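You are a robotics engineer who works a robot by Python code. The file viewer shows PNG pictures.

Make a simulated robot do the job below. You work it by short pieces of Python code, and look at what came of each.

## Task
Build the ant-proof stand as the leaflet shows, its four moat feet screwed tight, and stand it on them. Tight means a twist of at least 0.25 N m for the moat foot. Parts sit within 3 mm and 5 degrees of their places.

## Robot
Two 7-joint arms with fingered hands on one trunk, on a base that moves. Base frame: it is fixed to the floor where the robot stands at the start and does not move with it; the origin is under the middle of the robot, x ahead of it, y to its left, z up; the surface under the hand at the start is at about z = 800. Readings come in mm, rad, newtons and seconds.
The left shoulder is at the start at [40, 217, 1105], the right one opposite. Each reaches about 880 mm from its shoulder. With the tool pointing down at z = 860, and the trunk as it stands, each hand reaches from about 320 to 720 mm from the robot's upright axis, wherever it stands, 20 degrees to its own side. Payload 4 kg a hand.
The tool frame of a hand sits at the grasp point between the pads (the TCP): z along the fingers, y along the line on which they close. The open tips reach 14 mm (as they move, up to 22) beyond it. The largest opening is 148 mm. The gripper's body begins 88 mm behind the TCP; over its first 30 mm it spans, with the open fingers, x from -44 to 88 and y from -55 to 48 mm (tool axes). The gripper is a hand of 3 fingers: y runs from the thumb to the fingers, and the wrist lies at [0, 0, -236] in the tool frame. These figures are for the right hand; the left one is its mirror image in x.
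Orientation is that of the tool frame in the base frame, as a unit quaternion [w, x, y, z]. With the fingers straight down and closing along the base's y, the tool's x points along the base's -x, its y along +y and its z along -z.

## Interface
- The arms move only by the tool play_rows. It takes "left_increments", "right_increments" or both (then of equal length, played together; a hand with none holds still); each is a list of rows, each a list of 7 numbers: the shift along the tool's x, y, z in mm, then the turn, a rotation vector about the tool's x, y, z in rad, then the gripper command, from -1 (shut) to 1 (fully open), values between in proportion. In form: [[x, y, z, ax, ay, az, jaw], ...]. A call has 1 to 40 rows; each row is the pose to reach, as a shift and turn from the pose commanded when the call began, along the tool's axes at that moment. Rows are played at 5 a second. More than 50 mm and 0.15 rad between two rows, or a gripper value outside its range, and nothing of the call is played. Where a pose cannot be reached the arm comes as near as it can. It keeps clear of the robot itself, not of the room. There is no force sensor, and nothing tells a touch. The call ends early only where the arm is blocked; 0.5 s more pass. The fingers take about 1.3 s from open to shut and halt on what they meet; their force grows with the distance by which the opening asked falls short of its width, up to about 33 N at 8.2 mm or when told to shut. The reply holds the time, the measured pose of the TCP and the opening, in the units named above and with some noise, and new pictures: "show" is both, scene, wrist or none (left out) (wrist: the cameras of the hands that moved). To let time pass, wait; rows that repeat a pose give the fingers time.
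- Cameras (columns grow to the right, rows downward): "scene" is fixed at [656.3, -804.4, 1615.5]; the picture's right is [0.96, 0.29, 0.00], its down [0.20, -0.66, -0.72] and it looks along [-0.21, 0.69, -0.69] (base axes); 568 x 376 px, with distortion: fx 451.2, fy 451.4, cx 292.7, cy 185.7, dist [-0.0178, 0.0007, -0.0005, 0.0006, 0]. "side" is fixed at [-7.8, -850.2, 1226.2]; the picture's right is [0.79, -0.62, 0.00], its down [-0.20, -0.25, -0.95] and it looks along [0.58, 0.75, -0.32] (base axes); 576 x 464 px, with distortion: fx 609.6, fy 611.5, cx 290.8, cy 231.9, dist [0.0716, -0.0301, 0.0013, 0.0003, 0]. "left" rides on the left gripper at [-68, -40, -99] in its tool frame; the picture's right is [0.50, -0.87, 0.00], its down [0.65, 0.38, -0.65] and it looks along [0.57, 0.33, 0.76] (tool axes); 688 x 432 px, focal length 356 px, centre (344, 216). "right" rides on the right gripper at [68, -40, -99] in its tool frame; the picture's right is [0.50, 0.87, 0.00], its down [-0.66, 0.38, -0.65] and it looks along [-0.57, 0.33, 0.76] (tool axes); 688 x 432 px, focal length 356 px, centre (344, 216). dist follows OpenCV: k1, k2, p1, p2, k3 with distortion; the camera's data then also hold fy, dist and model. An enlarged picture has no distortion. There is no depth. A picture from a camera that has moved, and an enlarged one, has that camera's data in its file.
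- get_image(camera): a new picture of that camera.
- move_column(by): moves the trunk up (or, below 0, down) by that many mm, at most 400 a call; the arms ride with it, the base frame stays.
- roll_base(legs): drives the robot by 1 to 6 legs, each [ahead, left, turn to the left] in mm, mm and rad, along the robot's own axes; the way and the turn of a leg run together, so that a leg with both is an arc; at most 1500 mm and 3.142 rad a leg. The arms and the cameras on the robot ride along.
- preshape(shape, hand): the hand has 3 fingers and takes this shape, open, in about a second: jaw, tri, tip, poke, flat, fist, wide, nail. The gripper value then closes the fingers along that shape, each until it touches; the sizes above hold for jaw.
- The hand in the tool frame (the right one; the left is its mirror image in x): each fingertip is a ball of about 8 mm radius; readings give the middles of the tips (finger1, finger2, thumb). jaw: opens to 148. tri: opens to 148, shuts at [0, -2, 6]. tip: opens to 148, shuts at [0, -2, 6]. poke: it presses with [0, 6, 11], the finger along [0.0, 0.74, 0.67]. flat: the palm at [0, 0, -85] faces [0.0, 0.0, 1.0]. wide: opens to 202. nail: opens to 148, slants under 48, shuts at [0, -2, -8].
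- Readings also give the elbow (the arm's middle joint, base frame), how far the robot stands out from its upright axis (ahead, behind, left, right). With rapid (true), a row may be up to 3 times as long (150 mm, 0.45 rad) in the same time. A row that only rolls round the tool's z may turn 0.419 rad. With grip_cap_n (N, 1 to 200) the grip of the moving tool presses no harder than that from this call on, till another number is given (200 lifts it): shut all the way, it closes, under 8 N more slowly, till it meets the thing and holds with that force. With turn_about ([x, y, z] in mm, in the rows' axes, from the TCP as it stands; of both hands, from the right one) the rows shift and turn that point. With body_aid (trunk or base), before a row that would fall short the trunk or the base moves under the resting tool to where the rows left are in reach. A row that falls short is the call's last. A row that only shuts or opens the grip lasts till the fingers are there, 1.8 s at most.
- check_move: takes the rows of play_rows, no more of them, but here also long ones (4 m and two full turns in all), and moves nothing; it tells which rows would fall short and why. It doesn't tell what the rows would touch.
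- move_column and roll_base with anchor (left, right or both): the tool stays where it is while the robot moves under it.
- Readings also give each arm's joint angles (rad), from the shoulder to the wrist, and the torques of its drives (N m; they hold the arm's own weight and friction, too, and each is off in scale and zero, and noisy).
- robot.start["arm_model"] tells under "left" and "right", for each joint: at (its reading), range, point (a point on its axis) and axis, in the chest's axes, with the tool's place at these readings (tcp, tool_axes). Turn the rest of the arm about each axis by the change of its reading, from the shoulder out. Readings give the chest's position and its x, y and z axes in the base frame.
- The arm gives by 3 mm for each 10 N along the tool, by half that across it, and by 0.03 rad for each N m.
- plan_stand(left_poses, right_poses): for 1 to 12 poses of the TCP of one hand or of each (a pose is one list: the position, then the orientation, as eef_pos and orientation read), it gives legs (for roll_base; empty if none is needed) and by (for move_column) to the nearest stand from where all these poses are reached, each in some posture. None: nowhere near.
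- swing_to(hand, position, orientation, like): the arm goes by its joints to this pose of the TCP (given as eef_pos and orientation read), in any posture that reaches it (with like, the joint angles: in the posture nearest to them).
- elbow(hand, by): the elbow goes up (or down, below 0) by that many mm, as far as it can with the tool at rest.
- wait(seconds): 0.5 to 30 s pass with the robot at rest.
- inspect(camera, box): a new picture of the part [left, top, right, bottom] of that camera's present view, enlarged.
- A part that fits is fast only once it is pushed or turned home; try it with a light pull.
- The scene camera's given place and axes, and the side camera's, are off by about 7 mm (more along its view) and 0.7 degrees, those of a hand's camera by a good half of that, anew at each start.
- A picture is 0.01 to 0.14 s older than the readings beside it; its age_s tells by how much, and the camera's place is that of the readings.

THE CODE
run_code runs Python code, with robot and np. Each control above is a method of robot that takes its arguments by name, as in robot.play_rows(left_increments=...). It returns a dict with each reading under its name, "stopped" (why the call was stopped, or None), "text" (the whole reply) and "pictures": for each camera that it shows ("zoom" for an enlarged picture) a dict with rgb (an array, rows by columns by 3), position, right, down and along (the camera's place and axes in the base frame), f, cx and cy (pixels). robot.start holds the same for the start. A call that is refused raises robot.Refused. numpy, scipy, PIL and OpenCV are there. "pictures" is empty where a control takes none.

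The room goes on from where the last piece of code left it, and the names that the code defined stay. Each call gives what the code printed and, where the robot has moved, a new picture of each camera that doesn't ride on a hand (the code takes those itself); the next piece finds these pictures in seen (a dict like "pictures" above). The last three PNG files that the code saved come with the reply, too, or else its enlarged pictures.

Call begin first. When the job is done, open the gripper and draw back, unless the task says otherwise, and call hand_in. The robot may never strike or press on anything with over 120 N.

Request:
begin()

```text
The code runs in /workdir/runs/start0.
t: 0.0
left_eef_pos: [614.8, 69.8, 1066.0]
left_orientation: [0.0, 0.0, 1.0, 0.0]
left_gripper_width: 147.9
left_shape: jaw
left_fingertips: [[-70.5, 41.1, 6.4], [71.1, 41.6, 5.0], [0.2, -81.9, 6.3]]
left_joint angles: [2.044, 0.066, -1.981, 0.771, -1.674, 2.047, -1.623]
left_joint torques: [20.95, -1.15, 4.66, -2.41, -0.13, -0.06, -0.12]
left_elbow: [372.8, 213.4, 1263.2]
right_eef_pos: [438.6, -108.1, 1065.8]
right_orientation: [0.0, 0.001, 1.0, 0.001]
right_gripper_width: 148.1
right_shape: jaw
right_fingertips: [[71.2, 41.3, 6.0], [-69.8, 40.9, 5.7], [0.4, -82.2, 5.5]]
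right_joint angles: [1.927, 0.494, -1.407, 1.789, -2.014, 2.283, 2.114]
right_joint torques: [12.83, -0.79, 8.27, -2.26, -0.07, -0.24, 0.25]
right_elbow: [355.0, -364.0, 1227.1]
trunk travel left (down, up): [-275.0, 231.0]
robot x, y, heading: [-1.6, -0.2, 0.002]
stands out: [709.0, 276.0, 293.0, 430.0]
chest position: [6.4, -0.7, 1105.1]
chest axes: [[1.0, 0.0, -0.0051], [0.0, 1.0, 0.0006], [0.0051, -0.0006, 1.0]]
at 0 s; pictures: scene, side
```

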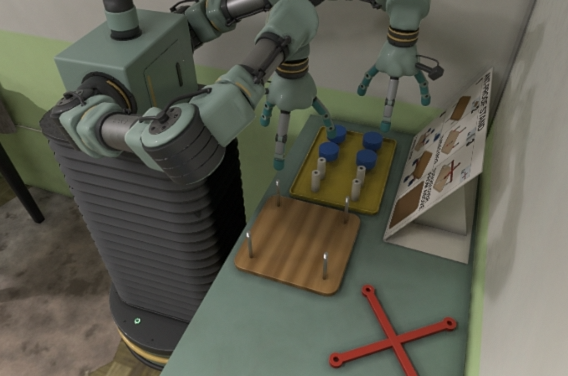

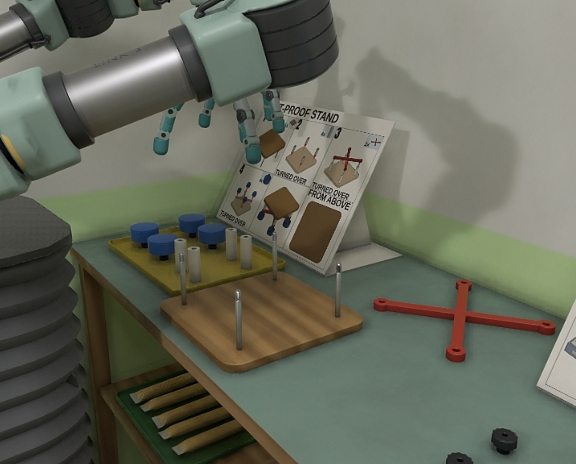

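```python
from PIL import Image
import cv2, json
def save(p,name,scale=1):
    im=Image.fromarray(np.asarray(p['rgb']).astype(np.uint8))
    if scale!=1: im=im.resize((int(im.width*scale),int(im.height*scale)),Image.LANCZOS)
    im.save(name)
print(robot.start.keys())
print(robot.start['arm_model'])
r=robot.inspect(camera='side',box=[210,90,400,280]); save(r['pictures']['zoom'],'a.png'); print(r['pictures']['zoom']['rgb'].shape)
r=robot.get_image(camera='left'); save(r['pictures']['left'],'b.png')
r=robot.get_image(camera='right'); save(r['pictures']['right'],'c.png')
print(r['text'])
```

```text
dict_keys(['stopped', 'text', 't', 'left_eef_pos', 'left_orientation', 'left_gripper_width', 'left_shape', 'left_fingertips', 'left_joint angles', 'left_joint torques', 'left_elbow', 'right_eef_pos', 'right_orientation', 'right_gripper_width', 'right_shape', 'right_fingertips', 'right_joint angles', 'right_joint torques', 'right_elbow', 'trunk travel left (down, up)', 'robot x, y, heading', 'stands out', 'chest position', 'chest axes', 'pictures', 'arm_model'])
{'left': {'at': [2.04343, 0.06597, -1.98112, 0.77091, -1.67342, 2.04762, -1.62385], 'range': [[-1.15192, 2.96706], [-0.40143, 2.56563], [-2.56563, 2.56563], [0.03491, 2.51327], [-2.86234, 2.86234], [-2.86234, 2.86234], [-3.00197, 3.00197]], 'point': [[34.4, 147.0, 0.9], [34.4, 217.2, 0.9], [131.5, 224.4, 51.1], [365.1, 213.9, 158.6], [449.8, 182.5, 184.3], [601.0, 71.0, 203.6], [601.5, 71.0, 148.6]], 'axis': [[0.0, -1.0, 0.0006], [-0.4598, 0.0005, 0.888], [-0.8861, -0.0662, -0.4587], [0.3982, 0.3976, -0.8266], [-0.8008, 0.5902, -0.1019], [-0.0505, 0.8651, 0.4991], [-0.0093, 0.0007, 1.0]], 'slides': [False, False, False, False, False, False, False], 'tcp': [603.2, 70.9, -32.1], 'tool_axes': [[-1.0, 0.0001, -0.0093], [0.0001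, 1.0, -0.0007], [0.0093, -0.0007, -1.0]]}, 'right': {'at': [1.92667, 0.49445, -1.40708, 1.78949, -2.01411, 2.28272, 2.11307], 'range': [[-1.15192, 2.96706], [-0.40143, 2.56563], [-2.56563, 2.56563], [0.03491, 2.51327], [-2.86234, 2.86234], [-2.86234, 2.86234], [-3.00197, 3.00197]], 'point': [[34.4, -145.8, 1.1], [34.4, -215.9, 1.1], [124.6, -267.9, 35.2], [346.6, -363.1, 124.3], [390.4, -286.8, 157.0], [426.8, -107.2, 202.8], [427.2, -107.1, 147.8]], 'axis': [[0.0, -1.0, 0.0006], [0.3532, -0.0005, -0.9356], [0.8235, -0.4743, 0.3111], [-0.4208, -0.1429, 0.8958], [0.1928, 0.9509, 0.2422], [-0.4407, 0.7435, -0.503], [0.0081, 0.001, -1.0]], 'slides': [False, False, False, False, False, False, False], 'tcp': [428.7, -107.0, -32.9], 'tool_axes': [[-1.0, 0.0029, -0.0081], [0.0029, 1.0, 0.001], [0.0081, 0.001, -1.0]]}}
(461, 576, 3)
taken
at 0 s; pictures: a.png, b.png, c.png
```

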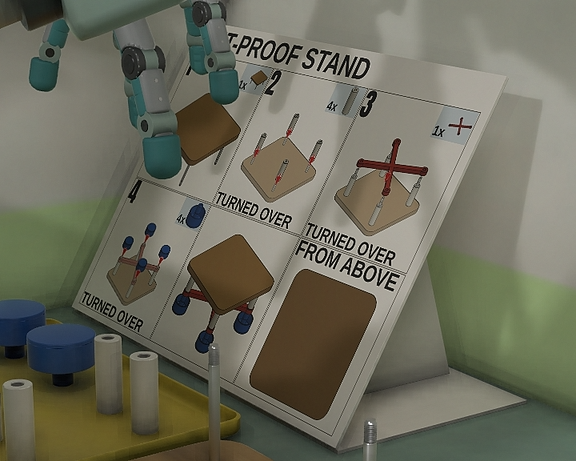

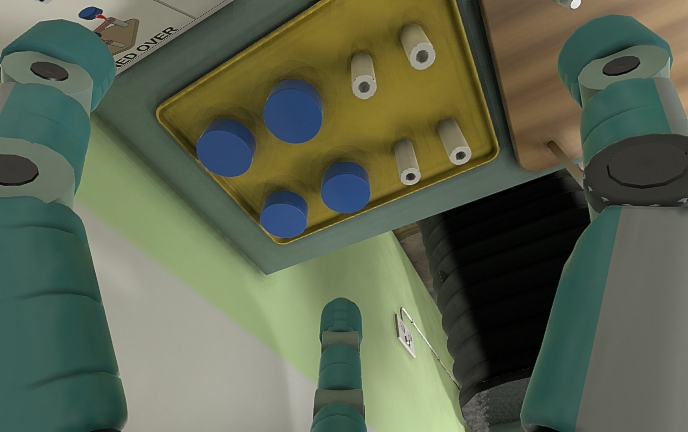

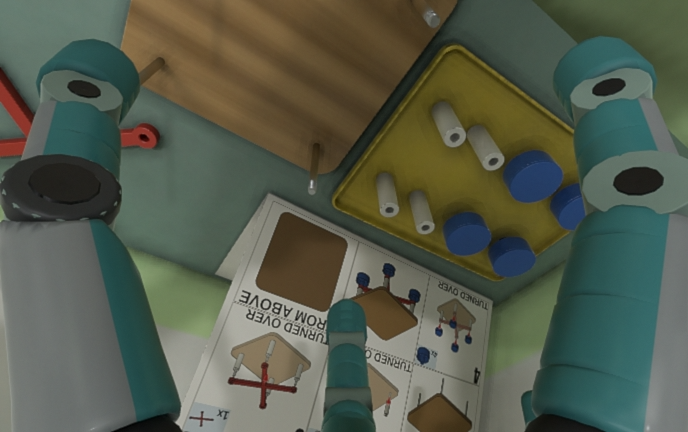

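```python
r=robot.inspect(camera='right',box=[200,190,510,432]); im=Image.fromarray(r['pictures']['zoom']['rgb']).rotate(180); im=im.resize((im.width*3//2,im.height*3//2),Image.LANCZOS); im.save('a.png')
r=robot.inspect(camera='side',box=[215,160,315,245]); save(r['pictures']['zoom'],'b.png',1.5)
r=robot.inspect(camera='side',box=[376,264,576,464]); save(r['pictures']['zoom'],'c.png',1.5)
```

```text
at 0 s; pictures: a.png, b.png, c.png
```

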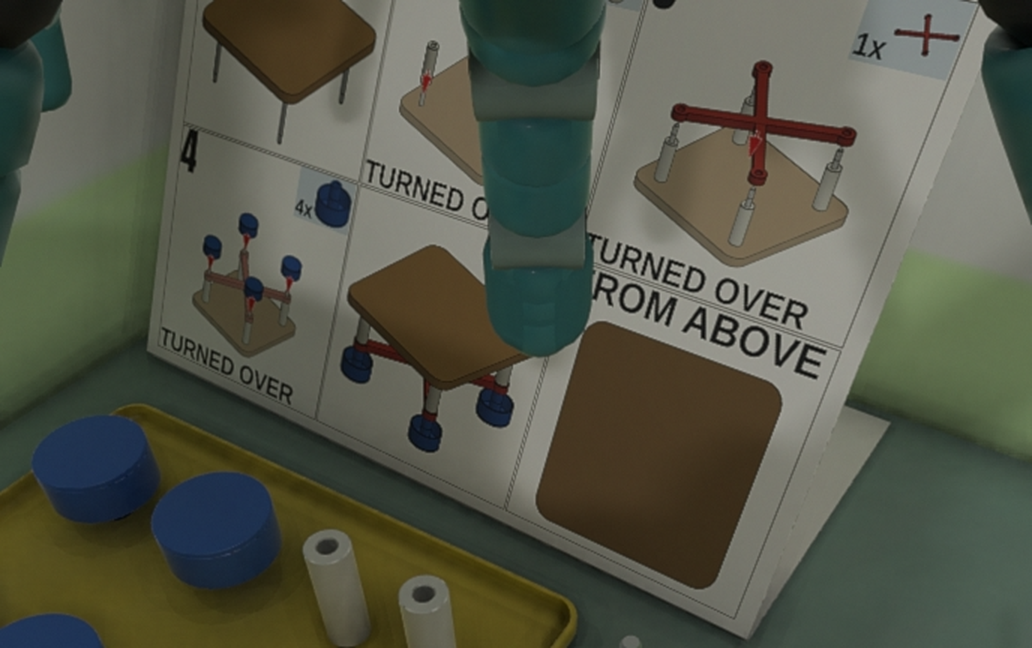

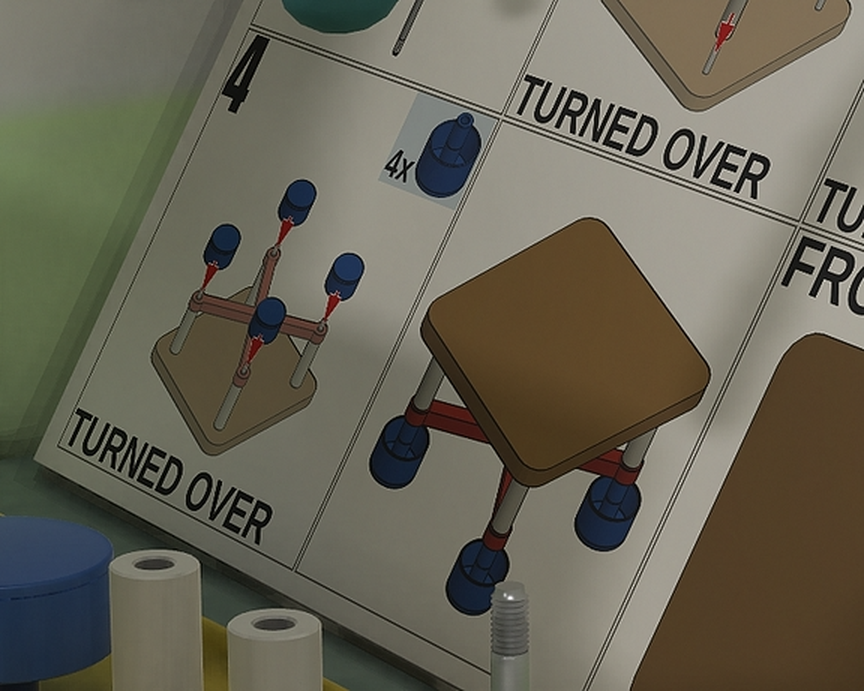

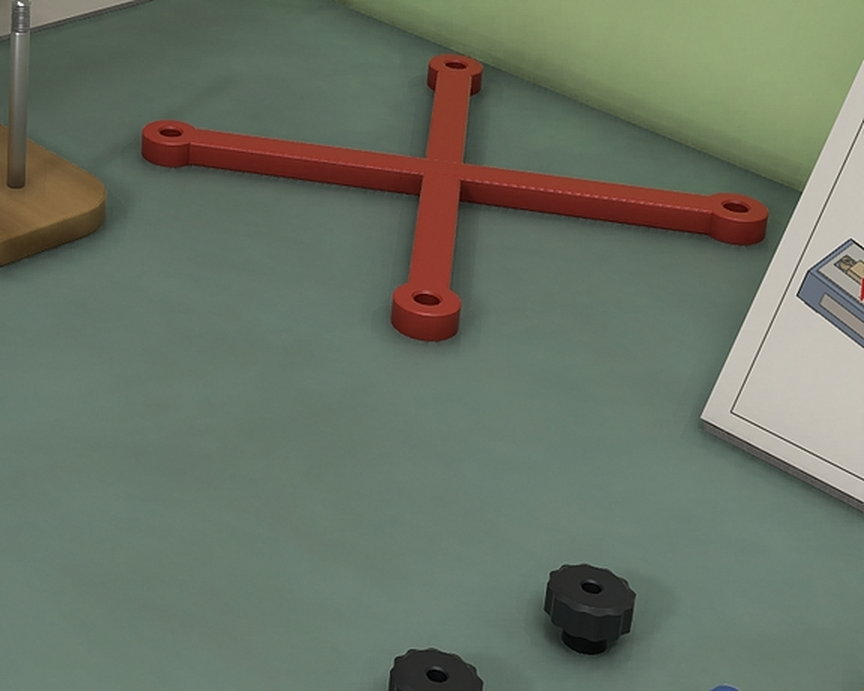

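```python
r=robot.inspect(camera='side',box=[100,195,290,310]); save(r['pictures']['zoom'],'a.png',1.5); print({k:v for k,v in r['pictures']['zoom'].items() if k!='rgb'})
r=robot.inspect(camera='side',box=[150,220,380,390]); save(r['pictures']['zoom'],'b.png',1.5)
r=robot.inspect(camera='scene',box=[220,110,480,376]); save(r['pictures']['zoom'],'c.png',2)
print({k:v for k,v in robot.start['pictures']['side'].items() if k!='rgb'})
print({k:v for k,v in robot.start['pictures']['scene'].items() if k!='rgb'})
```

```text
{'position': array([  -7.8, -850.2, 1226.2]), 'right': array([ 0.7881, -0.6156,  0.    ]), 'down': array([-0.1958, -0.2506, -0.9481]), 'along': array([ 0.5836,  0.7472, -0.318 ]), 'f': 1860.1, 'cx': 578.4, 'cy': 167.8, 'age_s': 0.064}
{'position': array([  -7.8, -850.2, 1226.2]), 'right': array([ 0.7881, -0.6156,  0.    ]), 'down': array([-0.1958, -0.2506, -0.9481]), 'along': array([ 0.5836,  0.7472, -0.318 ]), 'f': 609.6, 'cx': 290.8, 'cy': 231.9, 'fy': 611.5, 'dist': array([ 0.0716, -0.0301,  0.0013,  0.0003,  0.    ]), 'model': 'radial', 'age_s': 0.064}
{'position': array([ 656.3, -804.4, 1615.5]), 'right': array([0.9577, 0.2879, 0.    ]), 'down': array([ 0.1985, -0.6603, -0.7243]), 'along': array([-0.2085,  0.6936, -0.6895]), 'f': 451.2, 'cx': 292.7, 'cy': 185.7, 'fy': 451.4, 'dist': array([-0.0178,  0.0007, -0.0005,  0.0006,  0.    ]), 'model': 'radial', 'age_s': 0.072}
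at 0 s; pictures: a.png, b.png, c.png
```

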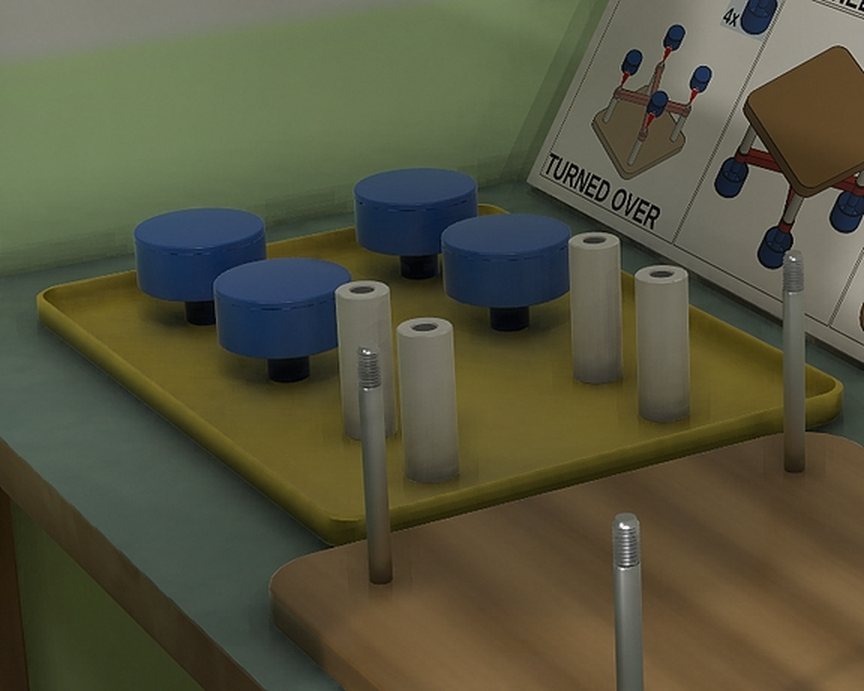

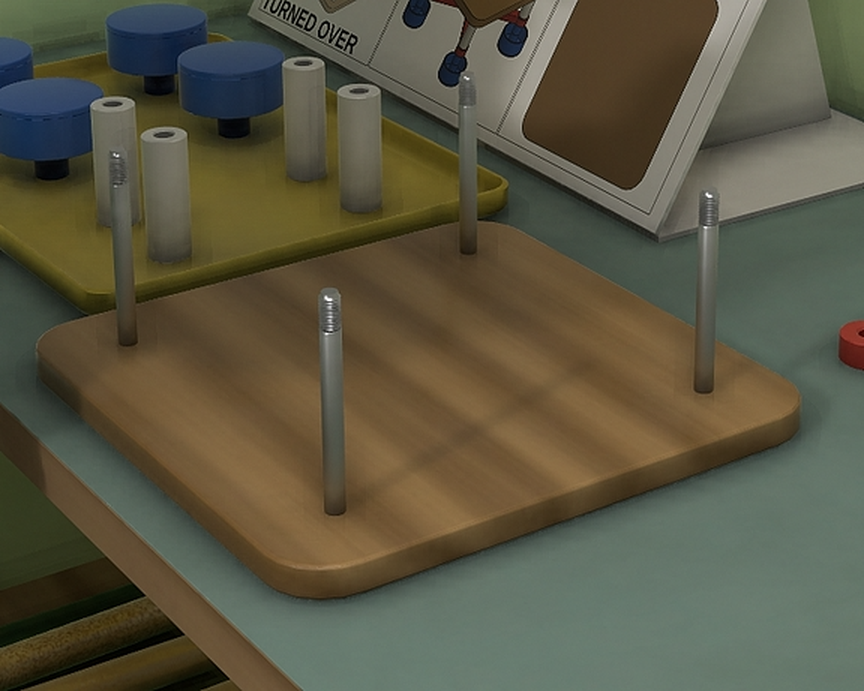

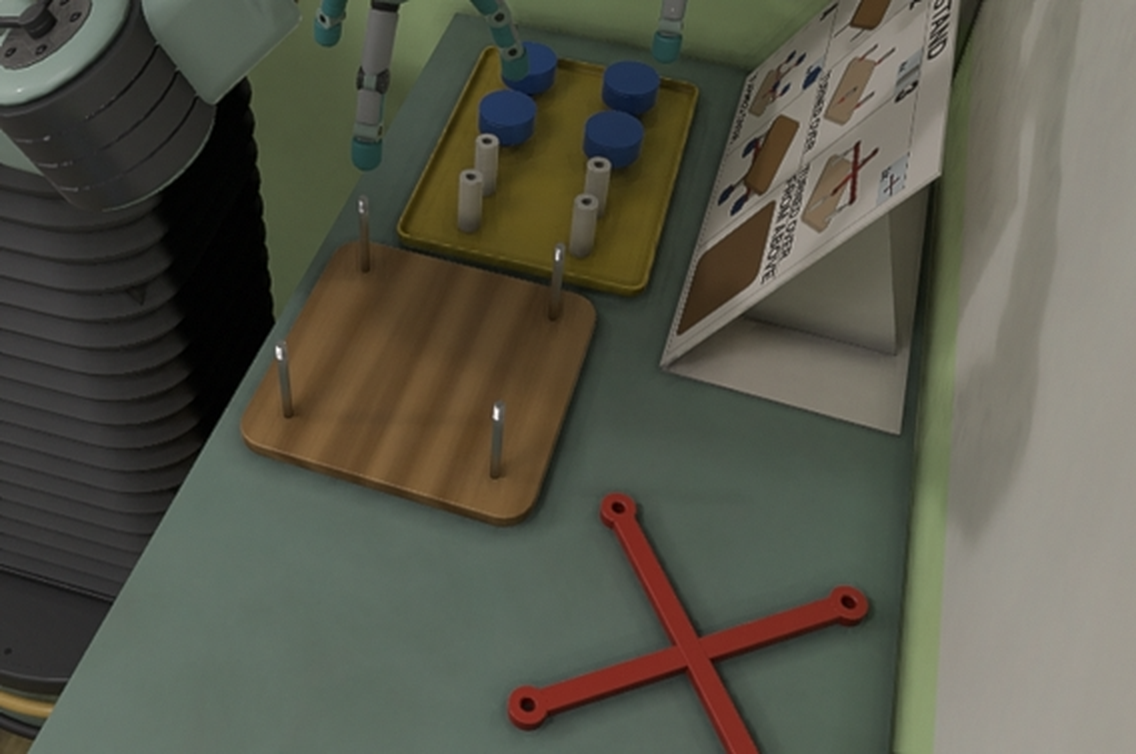

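```python
from scipy.spatial.transform import Rotation as Rot
from PIL import ImageDraw
np.set_printoptions(precision=2,suppress=True,linewidth=160)
def ray(p,u,v):
    f=p['f']; fy=p.get('fy',f)
    if p.get('dist') is not None:
        K=np.array([[f,0,p['cx']],[0,fy,p['cy']],[0,0,1.]])
        x,y=cv2.undistortPoints(np.array([[[u,v]]],float),K,np.array(p['dist'],float))[0,0]
    else:
        x,y=(u-p['cx'])/f,(v-p['cy'])/fy
    d=np.array(p['right'])*x+np.array(p['down'])*y+np.array(p['along'])
    return np.array(p['position'],float),d/np.linalg.norm(d)
def proj(p,P):
    P=np.atleast_2d(np.array(P,float))-np.array(p['position'])
    z=P@np.array(p['along']); x=P@np.array(p['right'])/z; y=P@np.array(p['down'])/z
    if p.get('dist') is not None:
        k1,k2,p1,p2,k3=p['dist']; r2=x*x+y*y; g=1+k1*r2+k2*r2**2+k3*r2**3
        x,y=x*g+2*p1*x*y+p2*(r2+2*x*x), y*g+p1*(r2+2*y*y)+2*p2*x*y
    return np.stack([p['cx']+p['f']*x,p['cy']+p.get('fy',p['f'])*y],1).squeeze()
def tri(rays):
    A=np.zeros((3,3));b=np.zeros(3)
    for o,d in rays:
        M=np.eye(3)-np.outer(d,d);A+=M;b+=M@o
    P=np.linalg.solve(A,b)
    return P,[float(np.linalg.norm(np.cross(P-o,d)).round(2)) for o,d in rays]
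def onz(p,u,v,z):
    o,d=ray(p,u,v); return o+d*(z-o[2])/d[2]
sc=robot.start['pictures']['scene']; sd=robot.start['pictures']['side']
zs=robot.inspect(camera='scene',box=[220,110,480,376])['pictures']['zoom']
za=robot.inspect(camera='side',box=[100,195,290,310])['pictures']['zoom']
zb=robot.inspect(camera='side',box=[150,220,380,390])['pictures']['zoom']
zc=robot.inspect(camera='side',box=[376,264,576,464])['pictures']['zoom']
def T(a,b,z2): return tri([ray(zs,a[0]/2,a[1]/2),ray(z2,b[0]/1.5,b[1]/1.5)])
print('tips')
for a,b in [((363,197),(118,150)),((559,245),(468,73)),((499,403),(709,189)),((281,342),(329,290))]: print(T(a,b,zb))
print('bases')
for a,b in [((366,269),(127,343)),((555,317),(469,251)),((495,474),(704,389)),((289,414),(335,511))]: print(T(a,b,zb))
print('sleeves')
for a,b in [((487,141),(362,289)),((470,177),(424,327)),((599,163),(594,240)),((585,201),(661,273))]: print(T(a,b,za))
print('feet')
for a,b in [((529,60),(200,228)),((507,108),(283,281)),((631,79),(416,187)),((614,130),(507,235))]: print(T(a,b,za))
print('cross')
for a,b in [((618,507),(170,131)),((848,602),(456,65)),((527,705),(426,298))]: print(T(a,b,zc))
print(onz(zc,736/1.5,206/1.5,810))
```

```text
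tips
(array([397.04, -69.49, 899.75]), [4.92, 4.92])
(array([565.05, -78.88, 900.44]), [4.68, 4.68])
(array([ 556.8 , -245.87,  899.45]), [4.5, 4.5])
(array([ 388.2 , -237.08,  899.67]), [4.89, 4.89])
bases
(array([397.2 , -68.15, 813.44]), [5.78, 5.78])
(array([568.19, -75.3 , 812.79]), [5.49, 5.49])
(array([ 558.07, -245.2 ,  813.37]), [4.85, 4.85])
(array([ 388.63, -236.56,  813.08]), [5.24, 5.24])
sleeves
(array([469.03,  72.26, 864.25]), [5.85, 5.85])
(array([466.71,  19.84, 864.31]), [5.74, 5.74])
(array([573.53,  70.41, 864.24]), [4.89, 4.89])
(array([570.94,  17.21, 864.77]), [5.15, 5.15])
feet
(array([473.99, 227.95, 847.29]), [6.9, 6.9])
(array([471.22, 145.76, 846.87]), [5.95, 5.95])
(array([578.25, 226.05, 846.96]), [6.25, 6.25])
(array([576.04, 143.35, 846.26]), [5.84, 5.84])
cross
(array([ 652.04, -245.64,  811.38]), [5.1, 5.1])
(array([ 819.21, -276.26,  810.61]), [4.52, 4.52])
(array([ 621.23, -412.3 ,  810.7 ]), [5.21, 5.21])
[ 791.69 -436.42  810.  ]
at 0 s; pictures: 012_zoom.png, 013_zoom.png, 014_zoom.png
```

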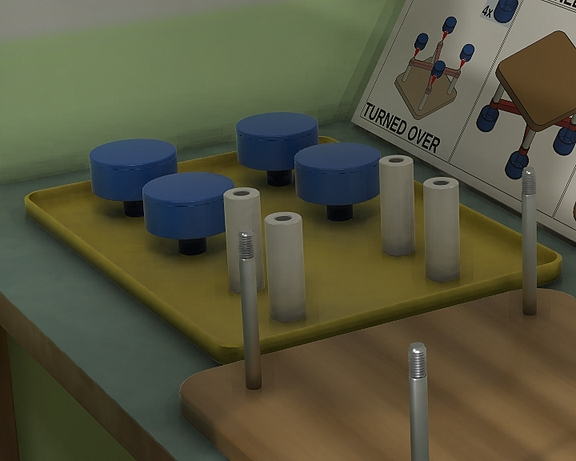

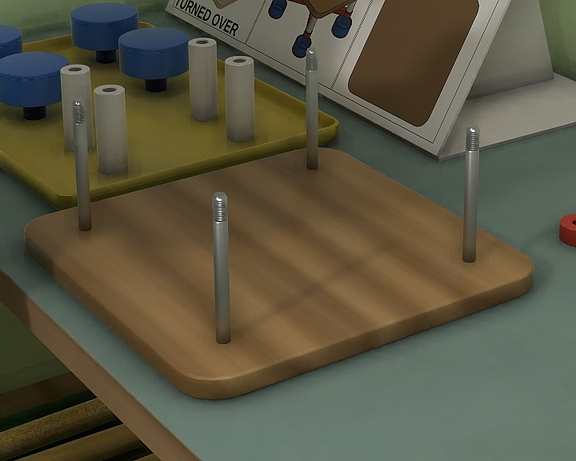

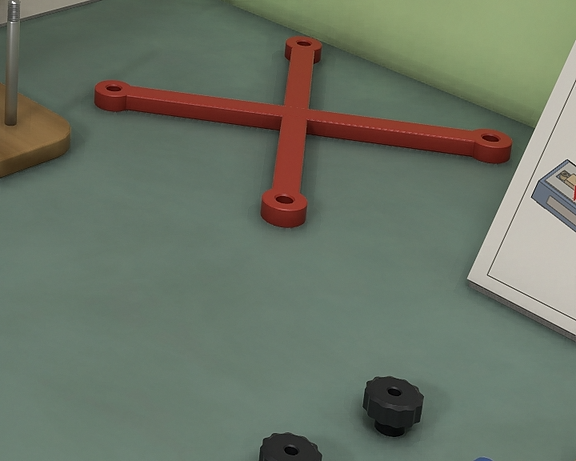

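```python
def q2R(q): return Rot.from_quat([q[1],q[2],q[3],q[0]]).as_matrix()
def R2q(R):
    x,y,z,w=Rot.from_matrix(R).as_quat(); return [float(w),float(x),float(y),float(z)]
R0=np.diag([-1.,1,-1])
def Rz(deg): return Rot.from_euler('z',deg,degrees=True).as_matrix()
def Rx(deg): return Rot.from_euler('x',deg,degrees=True).as_matrix()
def Ry(deg): return Rot.from_euler('y',deg,degrees=True).as_matrix()
def down(deg): return Rz(deg)@R0
last=robot.start
def meas(h,r=None):
    r=r or last
    return np.array(r[h+'_eef_pos'],float),q2R(r[h+'_orientation'])
rs=[robot.wait(seconds=0.5) for i in range(6)]
for r in rs: print(r['right_eef_pos'],r['right_orientation'],r['left_eef_pos'],r['robot x, y, heading'],r['right_joint torques'])
print(type(rs[0]['right_eef_pos']), list(rs[0]['right_orientation']))
for g in [0.5,0,-0.3,-0.6,-0.8,-1,0]:
    r=robot.play_rows(right_increments=[[0,0,0,0,0,0,g]],show='none'); print(g,r['t'],r['right_gripper_width'],np.array(r['right_fingertips']).ravel())
print(r['text'])
```

```text
[438.7, -108.1, 1065.5] [-0.001, 0.001, 1.0, 0.001] [614.9, 69.3, 1066.2] [-1.6, -0.2, 0.002] [12.26, -0.57, 8.15, -1.88, -0.04, -0.25, 0.24]
[438.7, -108.0, 1065.5] [-0.001, 0.001, 1.0, 0.001] [614.6, 69.7, 1066.1] [-1.6, -0.2, 0.002] [13.16, -0.87, 8.21, -2.04, -0.02, -0.22, 0.19]
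[438.7, -108.0, 1065.5] [-0.001, 0.001, 1.0, 0.001] [614.6, 69.8, 1066.3] [-1.6, -0.2, 0.002] [12.66, -1.44, 7.71, -1.9, 0.0, -0.18, 0.16]
[438.7, -108.0, 1065.5] [-0.001, 0.001, 1.0, 0.001] [614.7, 69.8, 1066.3] [-1.6, -0.2, 0.002] [12.45, -0.96, 8.56, -1.86, -0.08, -0.25, 0.31]
[438.7, -108.0, 1065.5] [-0.001, 0.001, 1.0, 0.001] [614.6, 69.8, 1066.3] [-1.6, -0.2, 0.002] [12.35, -1.24, 8.26, -2.1, -0.01, -0.18, 0.21]
[438.7, -108.0, 1065.5] [-0.001, 0.001, 1.0, 0.001] [614.6, 69.8, 1066.3] [-1.6, -0.2, 0.002] [12.15, -1.02, 8.45, -1.62, -0.04, -0.14, 0.2]
<class 'list'> [-0.001, 0.001, 1.0, 0.001]
0.5 5.6 108.6 [ 54.7  31.6   6.2 -55.1  32.    6.2   0.8 -63.6   5.8]
0 7.2 73.4 [ 38.6  21.9   5.4 -38.6  22.6   6.7  -0.4 -44.2   5.3]
-0.3 8.5 50.6 [ 29.7  16.7   6.3 -28.6  16.8   5.1  -0.2 -34.1   5.6]
-0.6 9.5 28.9 [ 13.4   7.8   3.2 -13.4   8.1   3.5  -0.3 -20.5   3.7]
-0.8 10.9 14.1 [ 13.9   8.6   6.3 -12.7   8.    5.3  -0.2 -15.2   5.6]
-1 12.0 0.0 [ 4.2  2.8  5.9 -4.3  2.7  5.5  0.1 -4.6  5.7]
0 13.2 73.0 [ 38.7  22.2   6.2 -38.1  22.1   6.2   0.5 -45.1   6. ]
t: 13.2
left_eef_pos: [614.6, 69.8, 1066.3]
left_orientation: [-0.001, 0.0, 1.0, 0.001]
left_gripper_width: 147.9
left_shape: jaw
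left_fingertips: [[-70.5, 41.1, 6.4], [71.1, 41.6, 5.0], [0.2, -81.9, 6.3]]
left_joint angles: [2.044, 0.065, -1.983, 0.768, -1.674, 2.051, -1.627]
left_joint torques: [21.54, -1.27, 3.73, -1.77, 0.0, -0.09, -0.06]
left_elbow: [370.4, 212.8, 1260.5]
right_eef_pos: [438.8, -107.7, 1067.0]
right_orientation: [-0.001, 0.001, 1.0, 0.001]
right_gripper_width: 73.0
right_shape: jaw
right_fingertips: [[38.7, 22.2, 6.2], [-38.1, 22.1, 6.2], [0.5, -45.1, 6.0]]
right_joint angles: [1.929, 0.492, -1.405, 1.789, -2.011, 2.285, 2.114]
right_joint torques: [12.82, -0.69, 7.85, -1.79, -0.08, -0.28, 0.24]
right_elbow: [352.2, -364.9, 1226.4]
right joints allow a turn about the tool's z of: [1.222, -5.061]
trunk travel left (down, up): [-275.0, 231.0]
robot x, y, heading: [-1.6, -0.2, 0.002]
stands out: [709.0, 276.0, 292.0, 429.0]
chest position: [6.4, -0.7, 1105.1]
chest axes: [[1.0, 0.0, -0.0051], [0.0, 1.0, 0.0006], [0.0051, -0.0006, 1.0]]
at 13 s; pictures: scene, side
```

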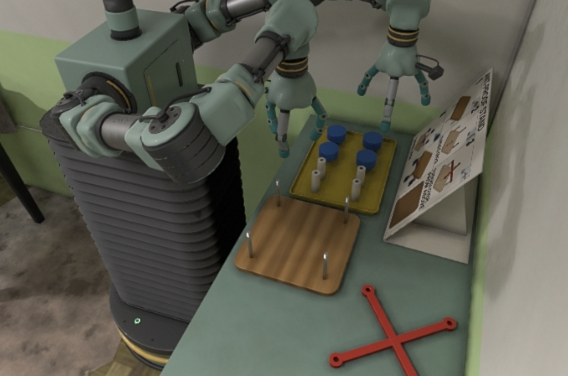

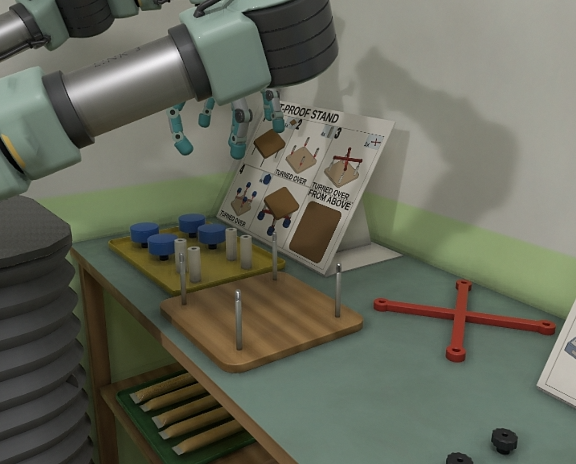

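```python
last=r
z1=robot.inspect(camera='scene',box=[0,0,284,188])['pictures']['zoom']; save(z1,'a.png',1.5)
z2=robot.inspect(camera='scene',box=[0,188,284,376])['pictures']['zoom']; save(z2,'b.png',1.5)
z3=robot.inspect(camera='side',box=[0,180,288,464])['pictures']['zoom']; save(z3,'c.png',1.5)
for u,v in [(456,13),(745,70),(27,754),(240,385),(893,754),(925,200),(665,368),(900,432)]: print((u,v),onz(zs,u/2,v/2,800))
print(tri([ray(zs,941/2,174/2),ray(sd,394,122)]))
```

```text
(456, 13) [370.43 342.56 800.  ]
(745, 70) [689.79 329.37 800.  ]
(27, 754) [ 321.8  -536.99  800.  ]
(240, 385) [ 339.   -217.06  800.  ]
(893, 754) [ 855.18 -376.65  800.  ]
(925, 200) [872.61 174.2  800.  ]
(665, 368) [668.07 -99.54 800.  ]
(900, 432) [ 854.91 -111.1   800.  ]
(array([ 811.83, -104.39, 1061.93]), [4.71, 4.71])
at 13 s; pictures: a.png, b.png, c.png
```

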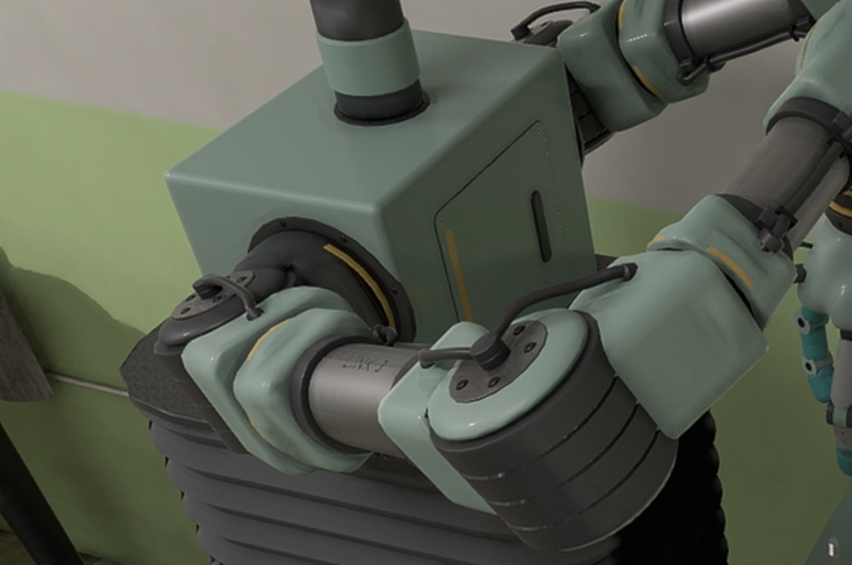

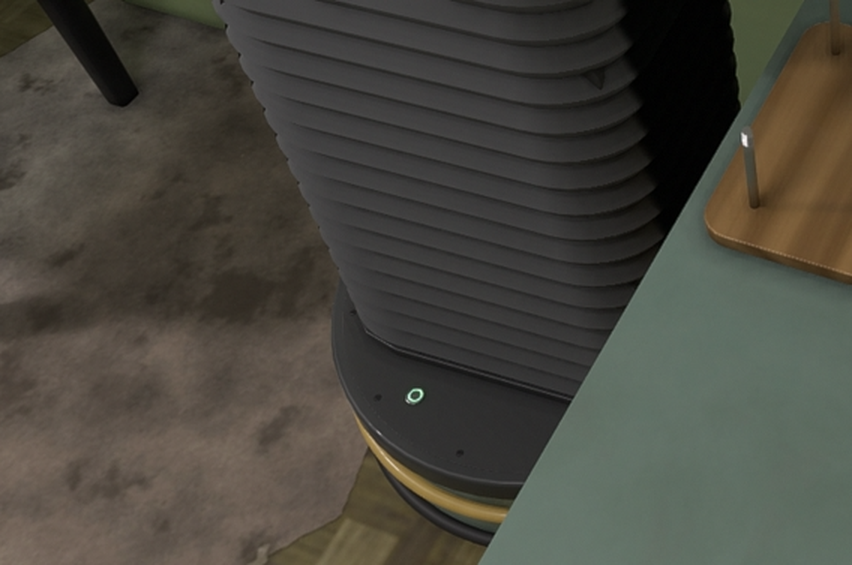

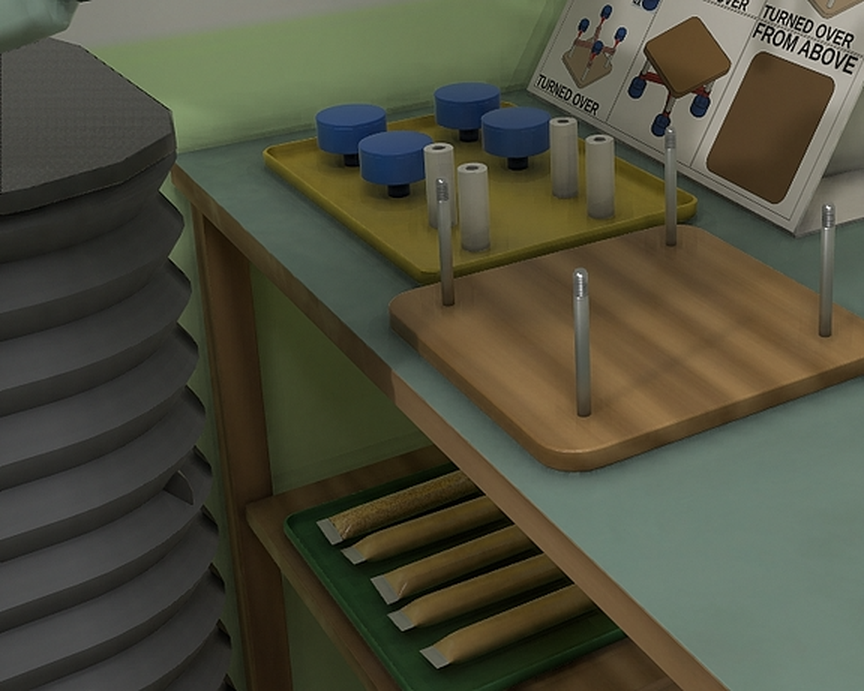

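```python
for u,v in [(140,6),(220,27),(122,102)]: print(onz(z2,u/1.5,v/1.5,0))
# green band top
for y in [340,360,380,400]:
    out=[]
    for (p,u,v) in [(z1,0,91/1.5),(z1,215/1.5,128/1.5),(z1,600/1.5,199/1.5),(z3,80/1.5,50/1.5),(z3,400/1.5,10/1.5)]:
        o,d=ray(p,u,v); out.append(o+d*(y-o[1])/d[1])
    print(y,np.array(out).round(0).tolist())
o,d=ray(z1,52/1.5,397/1.5)
for z in [400,450,500,600,700]: print(o+d*(z-o[2])/d[2])
```

```text
[-1049.77   422.35     0.  ]
[-884.34  418.28    0.  ]
[-928.21  226.29    0.  ]
340 [[-755.0, 340.0, 934.0], [-464.0, 340.0, 929.0], [6.0, 340.0, 915.0], [299.0, 340.0, 912.0], [573.0, 340.0, 901.0]]
360 [[-780.0, 360.0, 922.0], [-484.0, 360.0, 917.0], [-5.0, 360.0, 903.0], [304.0, 360.0, 906.0], [582.0, 360.0, 896.0]]
380 [[-804.0, 380.0, 910.0], [-503.0, 380.0, 905.0], [-16.0, 380.0, 891.0], [310.0, 380.0, 901.0], [592.0, 380.0, 891.0]]
400 [[-829.0, 400.0, 898.0], [-523.0, 400.0, 893.0], [-28.0, 400.0, 879.0], [315.0, 400.0, 896.0], [602.0, 400.0, 885.0]]
[-1002.94   394.27   400.  ]
[-934.69  344.97  450.  ]
[-866.44  295.66  500.  ]
[-729.93  197.04  600.  ]
[-593.42   98.43  700.  ]
at 13 s; pictures: none, as the robot has not moved
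```

```python
from scipy.spatial.transform import Slerp
cmd={}; grip={'left':1.0,'right':0.0}
def sync(h=None):
    for k in ([h] if h else ['left','right']): cmd[k]=meas(k)
def upd(r):
    global last
    if 'left_eef_pos' in r: last=r
    if r.get('stopped'): print('STOPPED:',r['stopped'])
    return r
def w2g(w): return float(np.clip(w/74.-1,-1,1))
def path(h,wps,step=25,astep=0.1):
    p,R=cmd[h]; out=[]
    for q,S in wps:
        q=np.array(q,float); S=R if S is None else S
        rv=Rot.from_matrix(R.T@S).as_rotvec()
        n=max(1,int(np.ceil(max(np.linalg.norm(q-p)/step,np.linalg.norm(rv)/astep)-1e-9)))
        for i in range(1,n+1):
            out.append((p+(q-p)*i/n,R@Rot.from_rotvec(rv*i/n).as_matrix()))
        p,R=q,S
    return out
def torows(h,poses,g):
    p0,Ra=cmd[h]
    return [[*map(float,Ra.T@(p-p0)),*map(float,Rot.from_matrix(Ra.T@R).as_rotvec()),float(g)] for p,R in poses]
def play(h,poses,g=None,**kw):
    if g is not None: grip[h]=g
    i=0
    while i<len(poses):
        ch=[]
        for P in poses[i:i+40]:
            if ch and np.linalg.norm(Rot.from_matrix(cmd[h][1].T@P[1]).as_rotvec())>2.9: break
            ch.append(P)
        r=upd(robot.play_rows(**{h+'_increments':torows(h,ch,grip[h])},show='none',**kw))
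        i+=len(ch)
        cmd[h]=ch[-1]
        if r['stopped']:
            print(r['text']); sync(h); raise RuntimeError('stopped')
    return r
def check(h,wps):
    r=robot.check_move(**{h+'_increments':torows(h,[(np.array(q,float),cmd[h][1] if S is None else S) for q,S in wps],grip[h])})
    return r['text']
def goto(h,p,R=None,g=None,step=25,astep=0.1,**kw):
    return play(h,path(h,[(p,R)],step,astep),g,**kw)
def rel(h,d,**kw): return goto(h,cmd[h][0]+np.array(d,float),None,**kw)
def setgrip(h,g,n=1,**kw): return play(h,[cmd[h]]*n,g,**kw)
def wait(s=0.5): return upd(robot.wait(seconds=s))
def st(h):
    p,R=meas(h); e=np.degrees(Rot.from_matrix(R@cmd[h][1].T).as_rotvec())
    print(h,'t',last['t'],'p',p,'err',p-cmd[h][0],'rot err',e,'w',last[h+'_gripper_width'],'elbow',last[h+'_elbow'],'\n   q',last[h+'_joint angles'],'tq',last[h+'_joint torques'])
def pic(c): return robot.get_image(camera=c)['pictures'][c]
def zoom(c,box): return robot.inspect(camera=c,box=[int(round(b)) for b in box])['pictures']['zoom']
r=upd(robot.roll_base(legs=[[30,-150,0]])); print(r['text'])
wait(1); sync()
```

```text
t: 15.1
left_eef_pos: [643.4, -78.9, 1064.3]
left_orientation: [-0.002, -0.001, 1.0, 0.002]
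left_gripper_width: 147.9
left_shape: jaw
left_fingertips: [[-70.5, 41.1, 6.4], [71.1, 41.6, 5.0], [0.2, -81.9, 6.3]]
left_joint angles: [2.044, 0.063, -1.983, 0.768, -1.674, 2.051, -1.627]
left_joint torques: [21.81, 0.12, 3.72, -0.74, -0.15, -0.14, 0.0]
left_elbow: [402.7, 68.0, 1262.0]
right_eef_pos: [468.3, -256.2, 1067.8]
right_orientation: [-0.001, 0.0, 1.0, 0.001]
right_gripper_width: 73.0
right_shape: jaw
right_fingertips: [[38.7, 22.2, 6.2], [-38.1, 22.1, 6.2], [0.5, -45.1, 6.0]]
right_joint angles: [1.929, 0.494, -1.405, 1.791, -2.012, 2.285, 2.115]
right_joint torques: [12.36, -1.15, 8.51, -1.75, 0.04, -0.23, 0.26]
right_elbow: [384.6, -511.4, 1223.3]
trunk travel left (down, up): [-275.0, 231.0]
robot x, y, heading: [28.8, -148.0, 0.003]
stands out: [709.0, 276.0, 290.0, 431.0]
chest position: [35.6, -150.5, 1104.3]
chest axes: [[1.0, 0.0015, -0.0054], [-0.0015, 1.0, 0.0019], [0.0054, -0.0019, 1.0]]
at 16 s; pictures: scene, side
```

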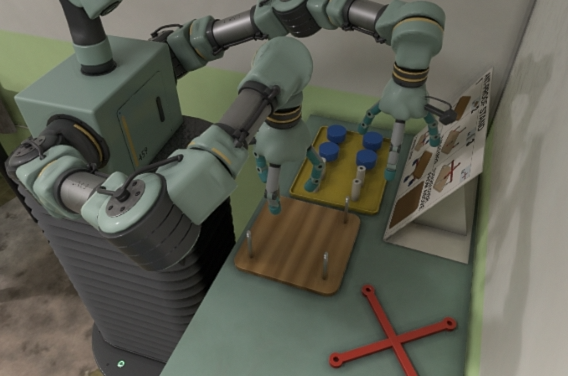

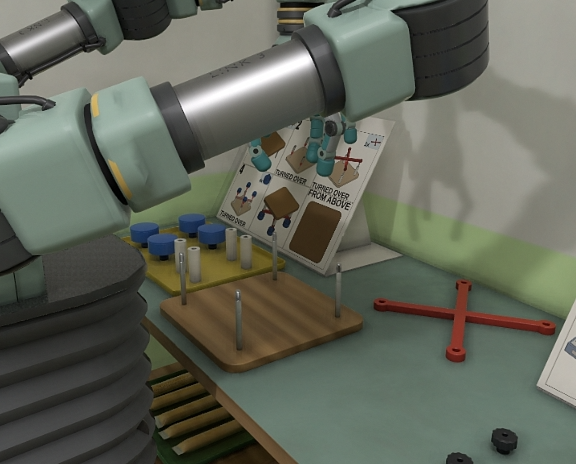

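```python
goto('right',[480,-420,1066],down(0),g=1); st('right')
views=[]
def view(h):
    wait(0.6); p=dict(pic(h)); p['hand']=h; p['tcp']=meas(h); views.append(p); return p
for P,yaw in [([520,-40,1010],0),([500,-60,990],-50),([520,0,1000],60),([500,-40,1000],120),([500,-60,1010],180),([480,-130,970],180),([480,20,960],90)]:
    goto('left',P,down(yaw)); view('left'); st('left')
def sheet(ps,name,cols=2,scale=1):
    ims=[Image.fromarray(np.asarray(p['rgb'] if isinstance(p,dict) else p)) for p in ps]
    w=max(i.width for i in ims);h=max(i.height for i in ims)
    S=Image.new('RGB',(w*cols,h*((len(ims)+cols-1)//cols)))
    for k,i in enumerate(ims): S.paste(i,(w*(k%cols),h*(k//cols)))
    if scale!=1: S=S.resize((int(S.width*scale),int(S.height*scale)),Image.LANCZOS)
    S.save(name)
sheet(views[:4],'a.png'); sheet(views[4:],'b.png')
p=views[0];print({k:v for k,v in p.items() if k!='rgb'})
```

```text
right t 18.1 p [ 477.8 -420.7 1066.2] err [-2.2 -0.7  0.2] rot err [ 0.11  0.11 -0.  ] w 146.6 elbow [302.3, -624.4, 1220.5] 
   q [2.037, 0.873, -1.58, 1.799, -2.044, 2.318, 1.698] tq [11.51, -6.04, 7.69, -1.38, 0.02, -0.15, 0.23]
left t 21.3 p [ 518.1  -40.4 1009.7] err [-1.9 -0.4 -0.3] rot err [0.11 0.11 0.11] w 147.9 elbow [375.7, 202.5, 1258.5] 
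   q [2.058, 0.45, -1.836, 1.681, -1.703, 1.798, -0.977] tq [17.69, -2.52, 6.43, -0.89, -0.11, -0.12, -0.09]
left t 24.2 p [498.8 -60.5 989.8] err [-1.2 -0.5 -0.2] rot err [0.2  0.16 0.1 ] w 147.9 elbow [380.8, 195.0, 1255.5] 
   q [2.042, 0.424, -1.841, 1.763, -1.691, 1.724, -1.721] tq [17.32, -2.53, 5.79, -0.67, -0.07, -0.08, -0.13]
left t 29.2 p [517.7  -1.  999.3] err [-2.3 -1.  -0.7] rot err [ 0.18  0.37 -0.25] w 147.9 elbow [366.0, 237.0, 1240.4] 
   q [2.021, 0.553, -1.812, 1.726, -1.777, 1.843, 0.005] tq [17.76, -3.14, 6.87, -0.95, -0.17, 0.03, -0.22]
left t 32.4 p [497.1 -39.3 997.8] err [-2.9  0.7 -2.2] rot err [-0.26  0.02 -0.  ] w 147.9 elbow [382.3, 215.1, 1230.4] 
   q [1.96, 0.497, -1.693, 1.784, -1.833, 1.894, 1.176] tq [17.52, -2.36, 6.5, -0.53, -0.06, -0.06, -0.08]
left t 35.7 p [ 497.4  -60.  1007.9] err [-2.6  0.  -2.1] rot err [ 0.11 -0.11 -0.  ] w 147.9 elbow [392.7, 200.8, 1218.5] 
   q [1.92, 0.445, -1.606, 1.747, -1.908, 1.997, 2.215] tq [17.75, -2.19, 6.09, -0.98, -0.06, -0.01, -0.1]
left t 37.7 p [ 478.9 -129.4  969.2] err [-1.1  0.6 -0.8] rot err [ 0.11 -0.   -0.11] w 147.9 elbow [419.0, 143.5, 1194.8] 
   q [1.826, 0.284, -1.578, 1.761, -1.955, 1.937, 2.417] tq [17.93, -0.78, 6.38, -0.68, -0.09, 0.04, -0.21]
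left t 42.0 p [477.5  18.2 958.7] err [-2.5 -1.8 -1.3] rot err [-0.16  0.16 -0.  ] w 147.9 elbow [353.8, 274.9, 1211.2] 
   q [1.948, 0.67, -1.782, 1.948, -1.848, 1.796, 0.674] tq [17.2, -3.84, 6.36, -0.55, -0.15, -0.06, -0.07]
{'position': array([ 587.4,  -81.2, 1107.1]), 'right': array([-0.5 , -0.87, -0.  ]), 'down': array([-0.65,  0.38,  0.66]), 'along': array([-0.57,  0.33, -0.75]), 'f': 355.6, 'cx': 344.0, 'cy': 216.0, 'age_s': 0.046, 'hand': 'left', 'tcp': (array([ 518.1,  -40.4, 1009.7]), array([[-1., -0., -0.],
       [-0.,  1.,  0.],
       [ 0.,  0., -1.]]))}
at 42 s; pictures: scene, side, a.png, b.png
```

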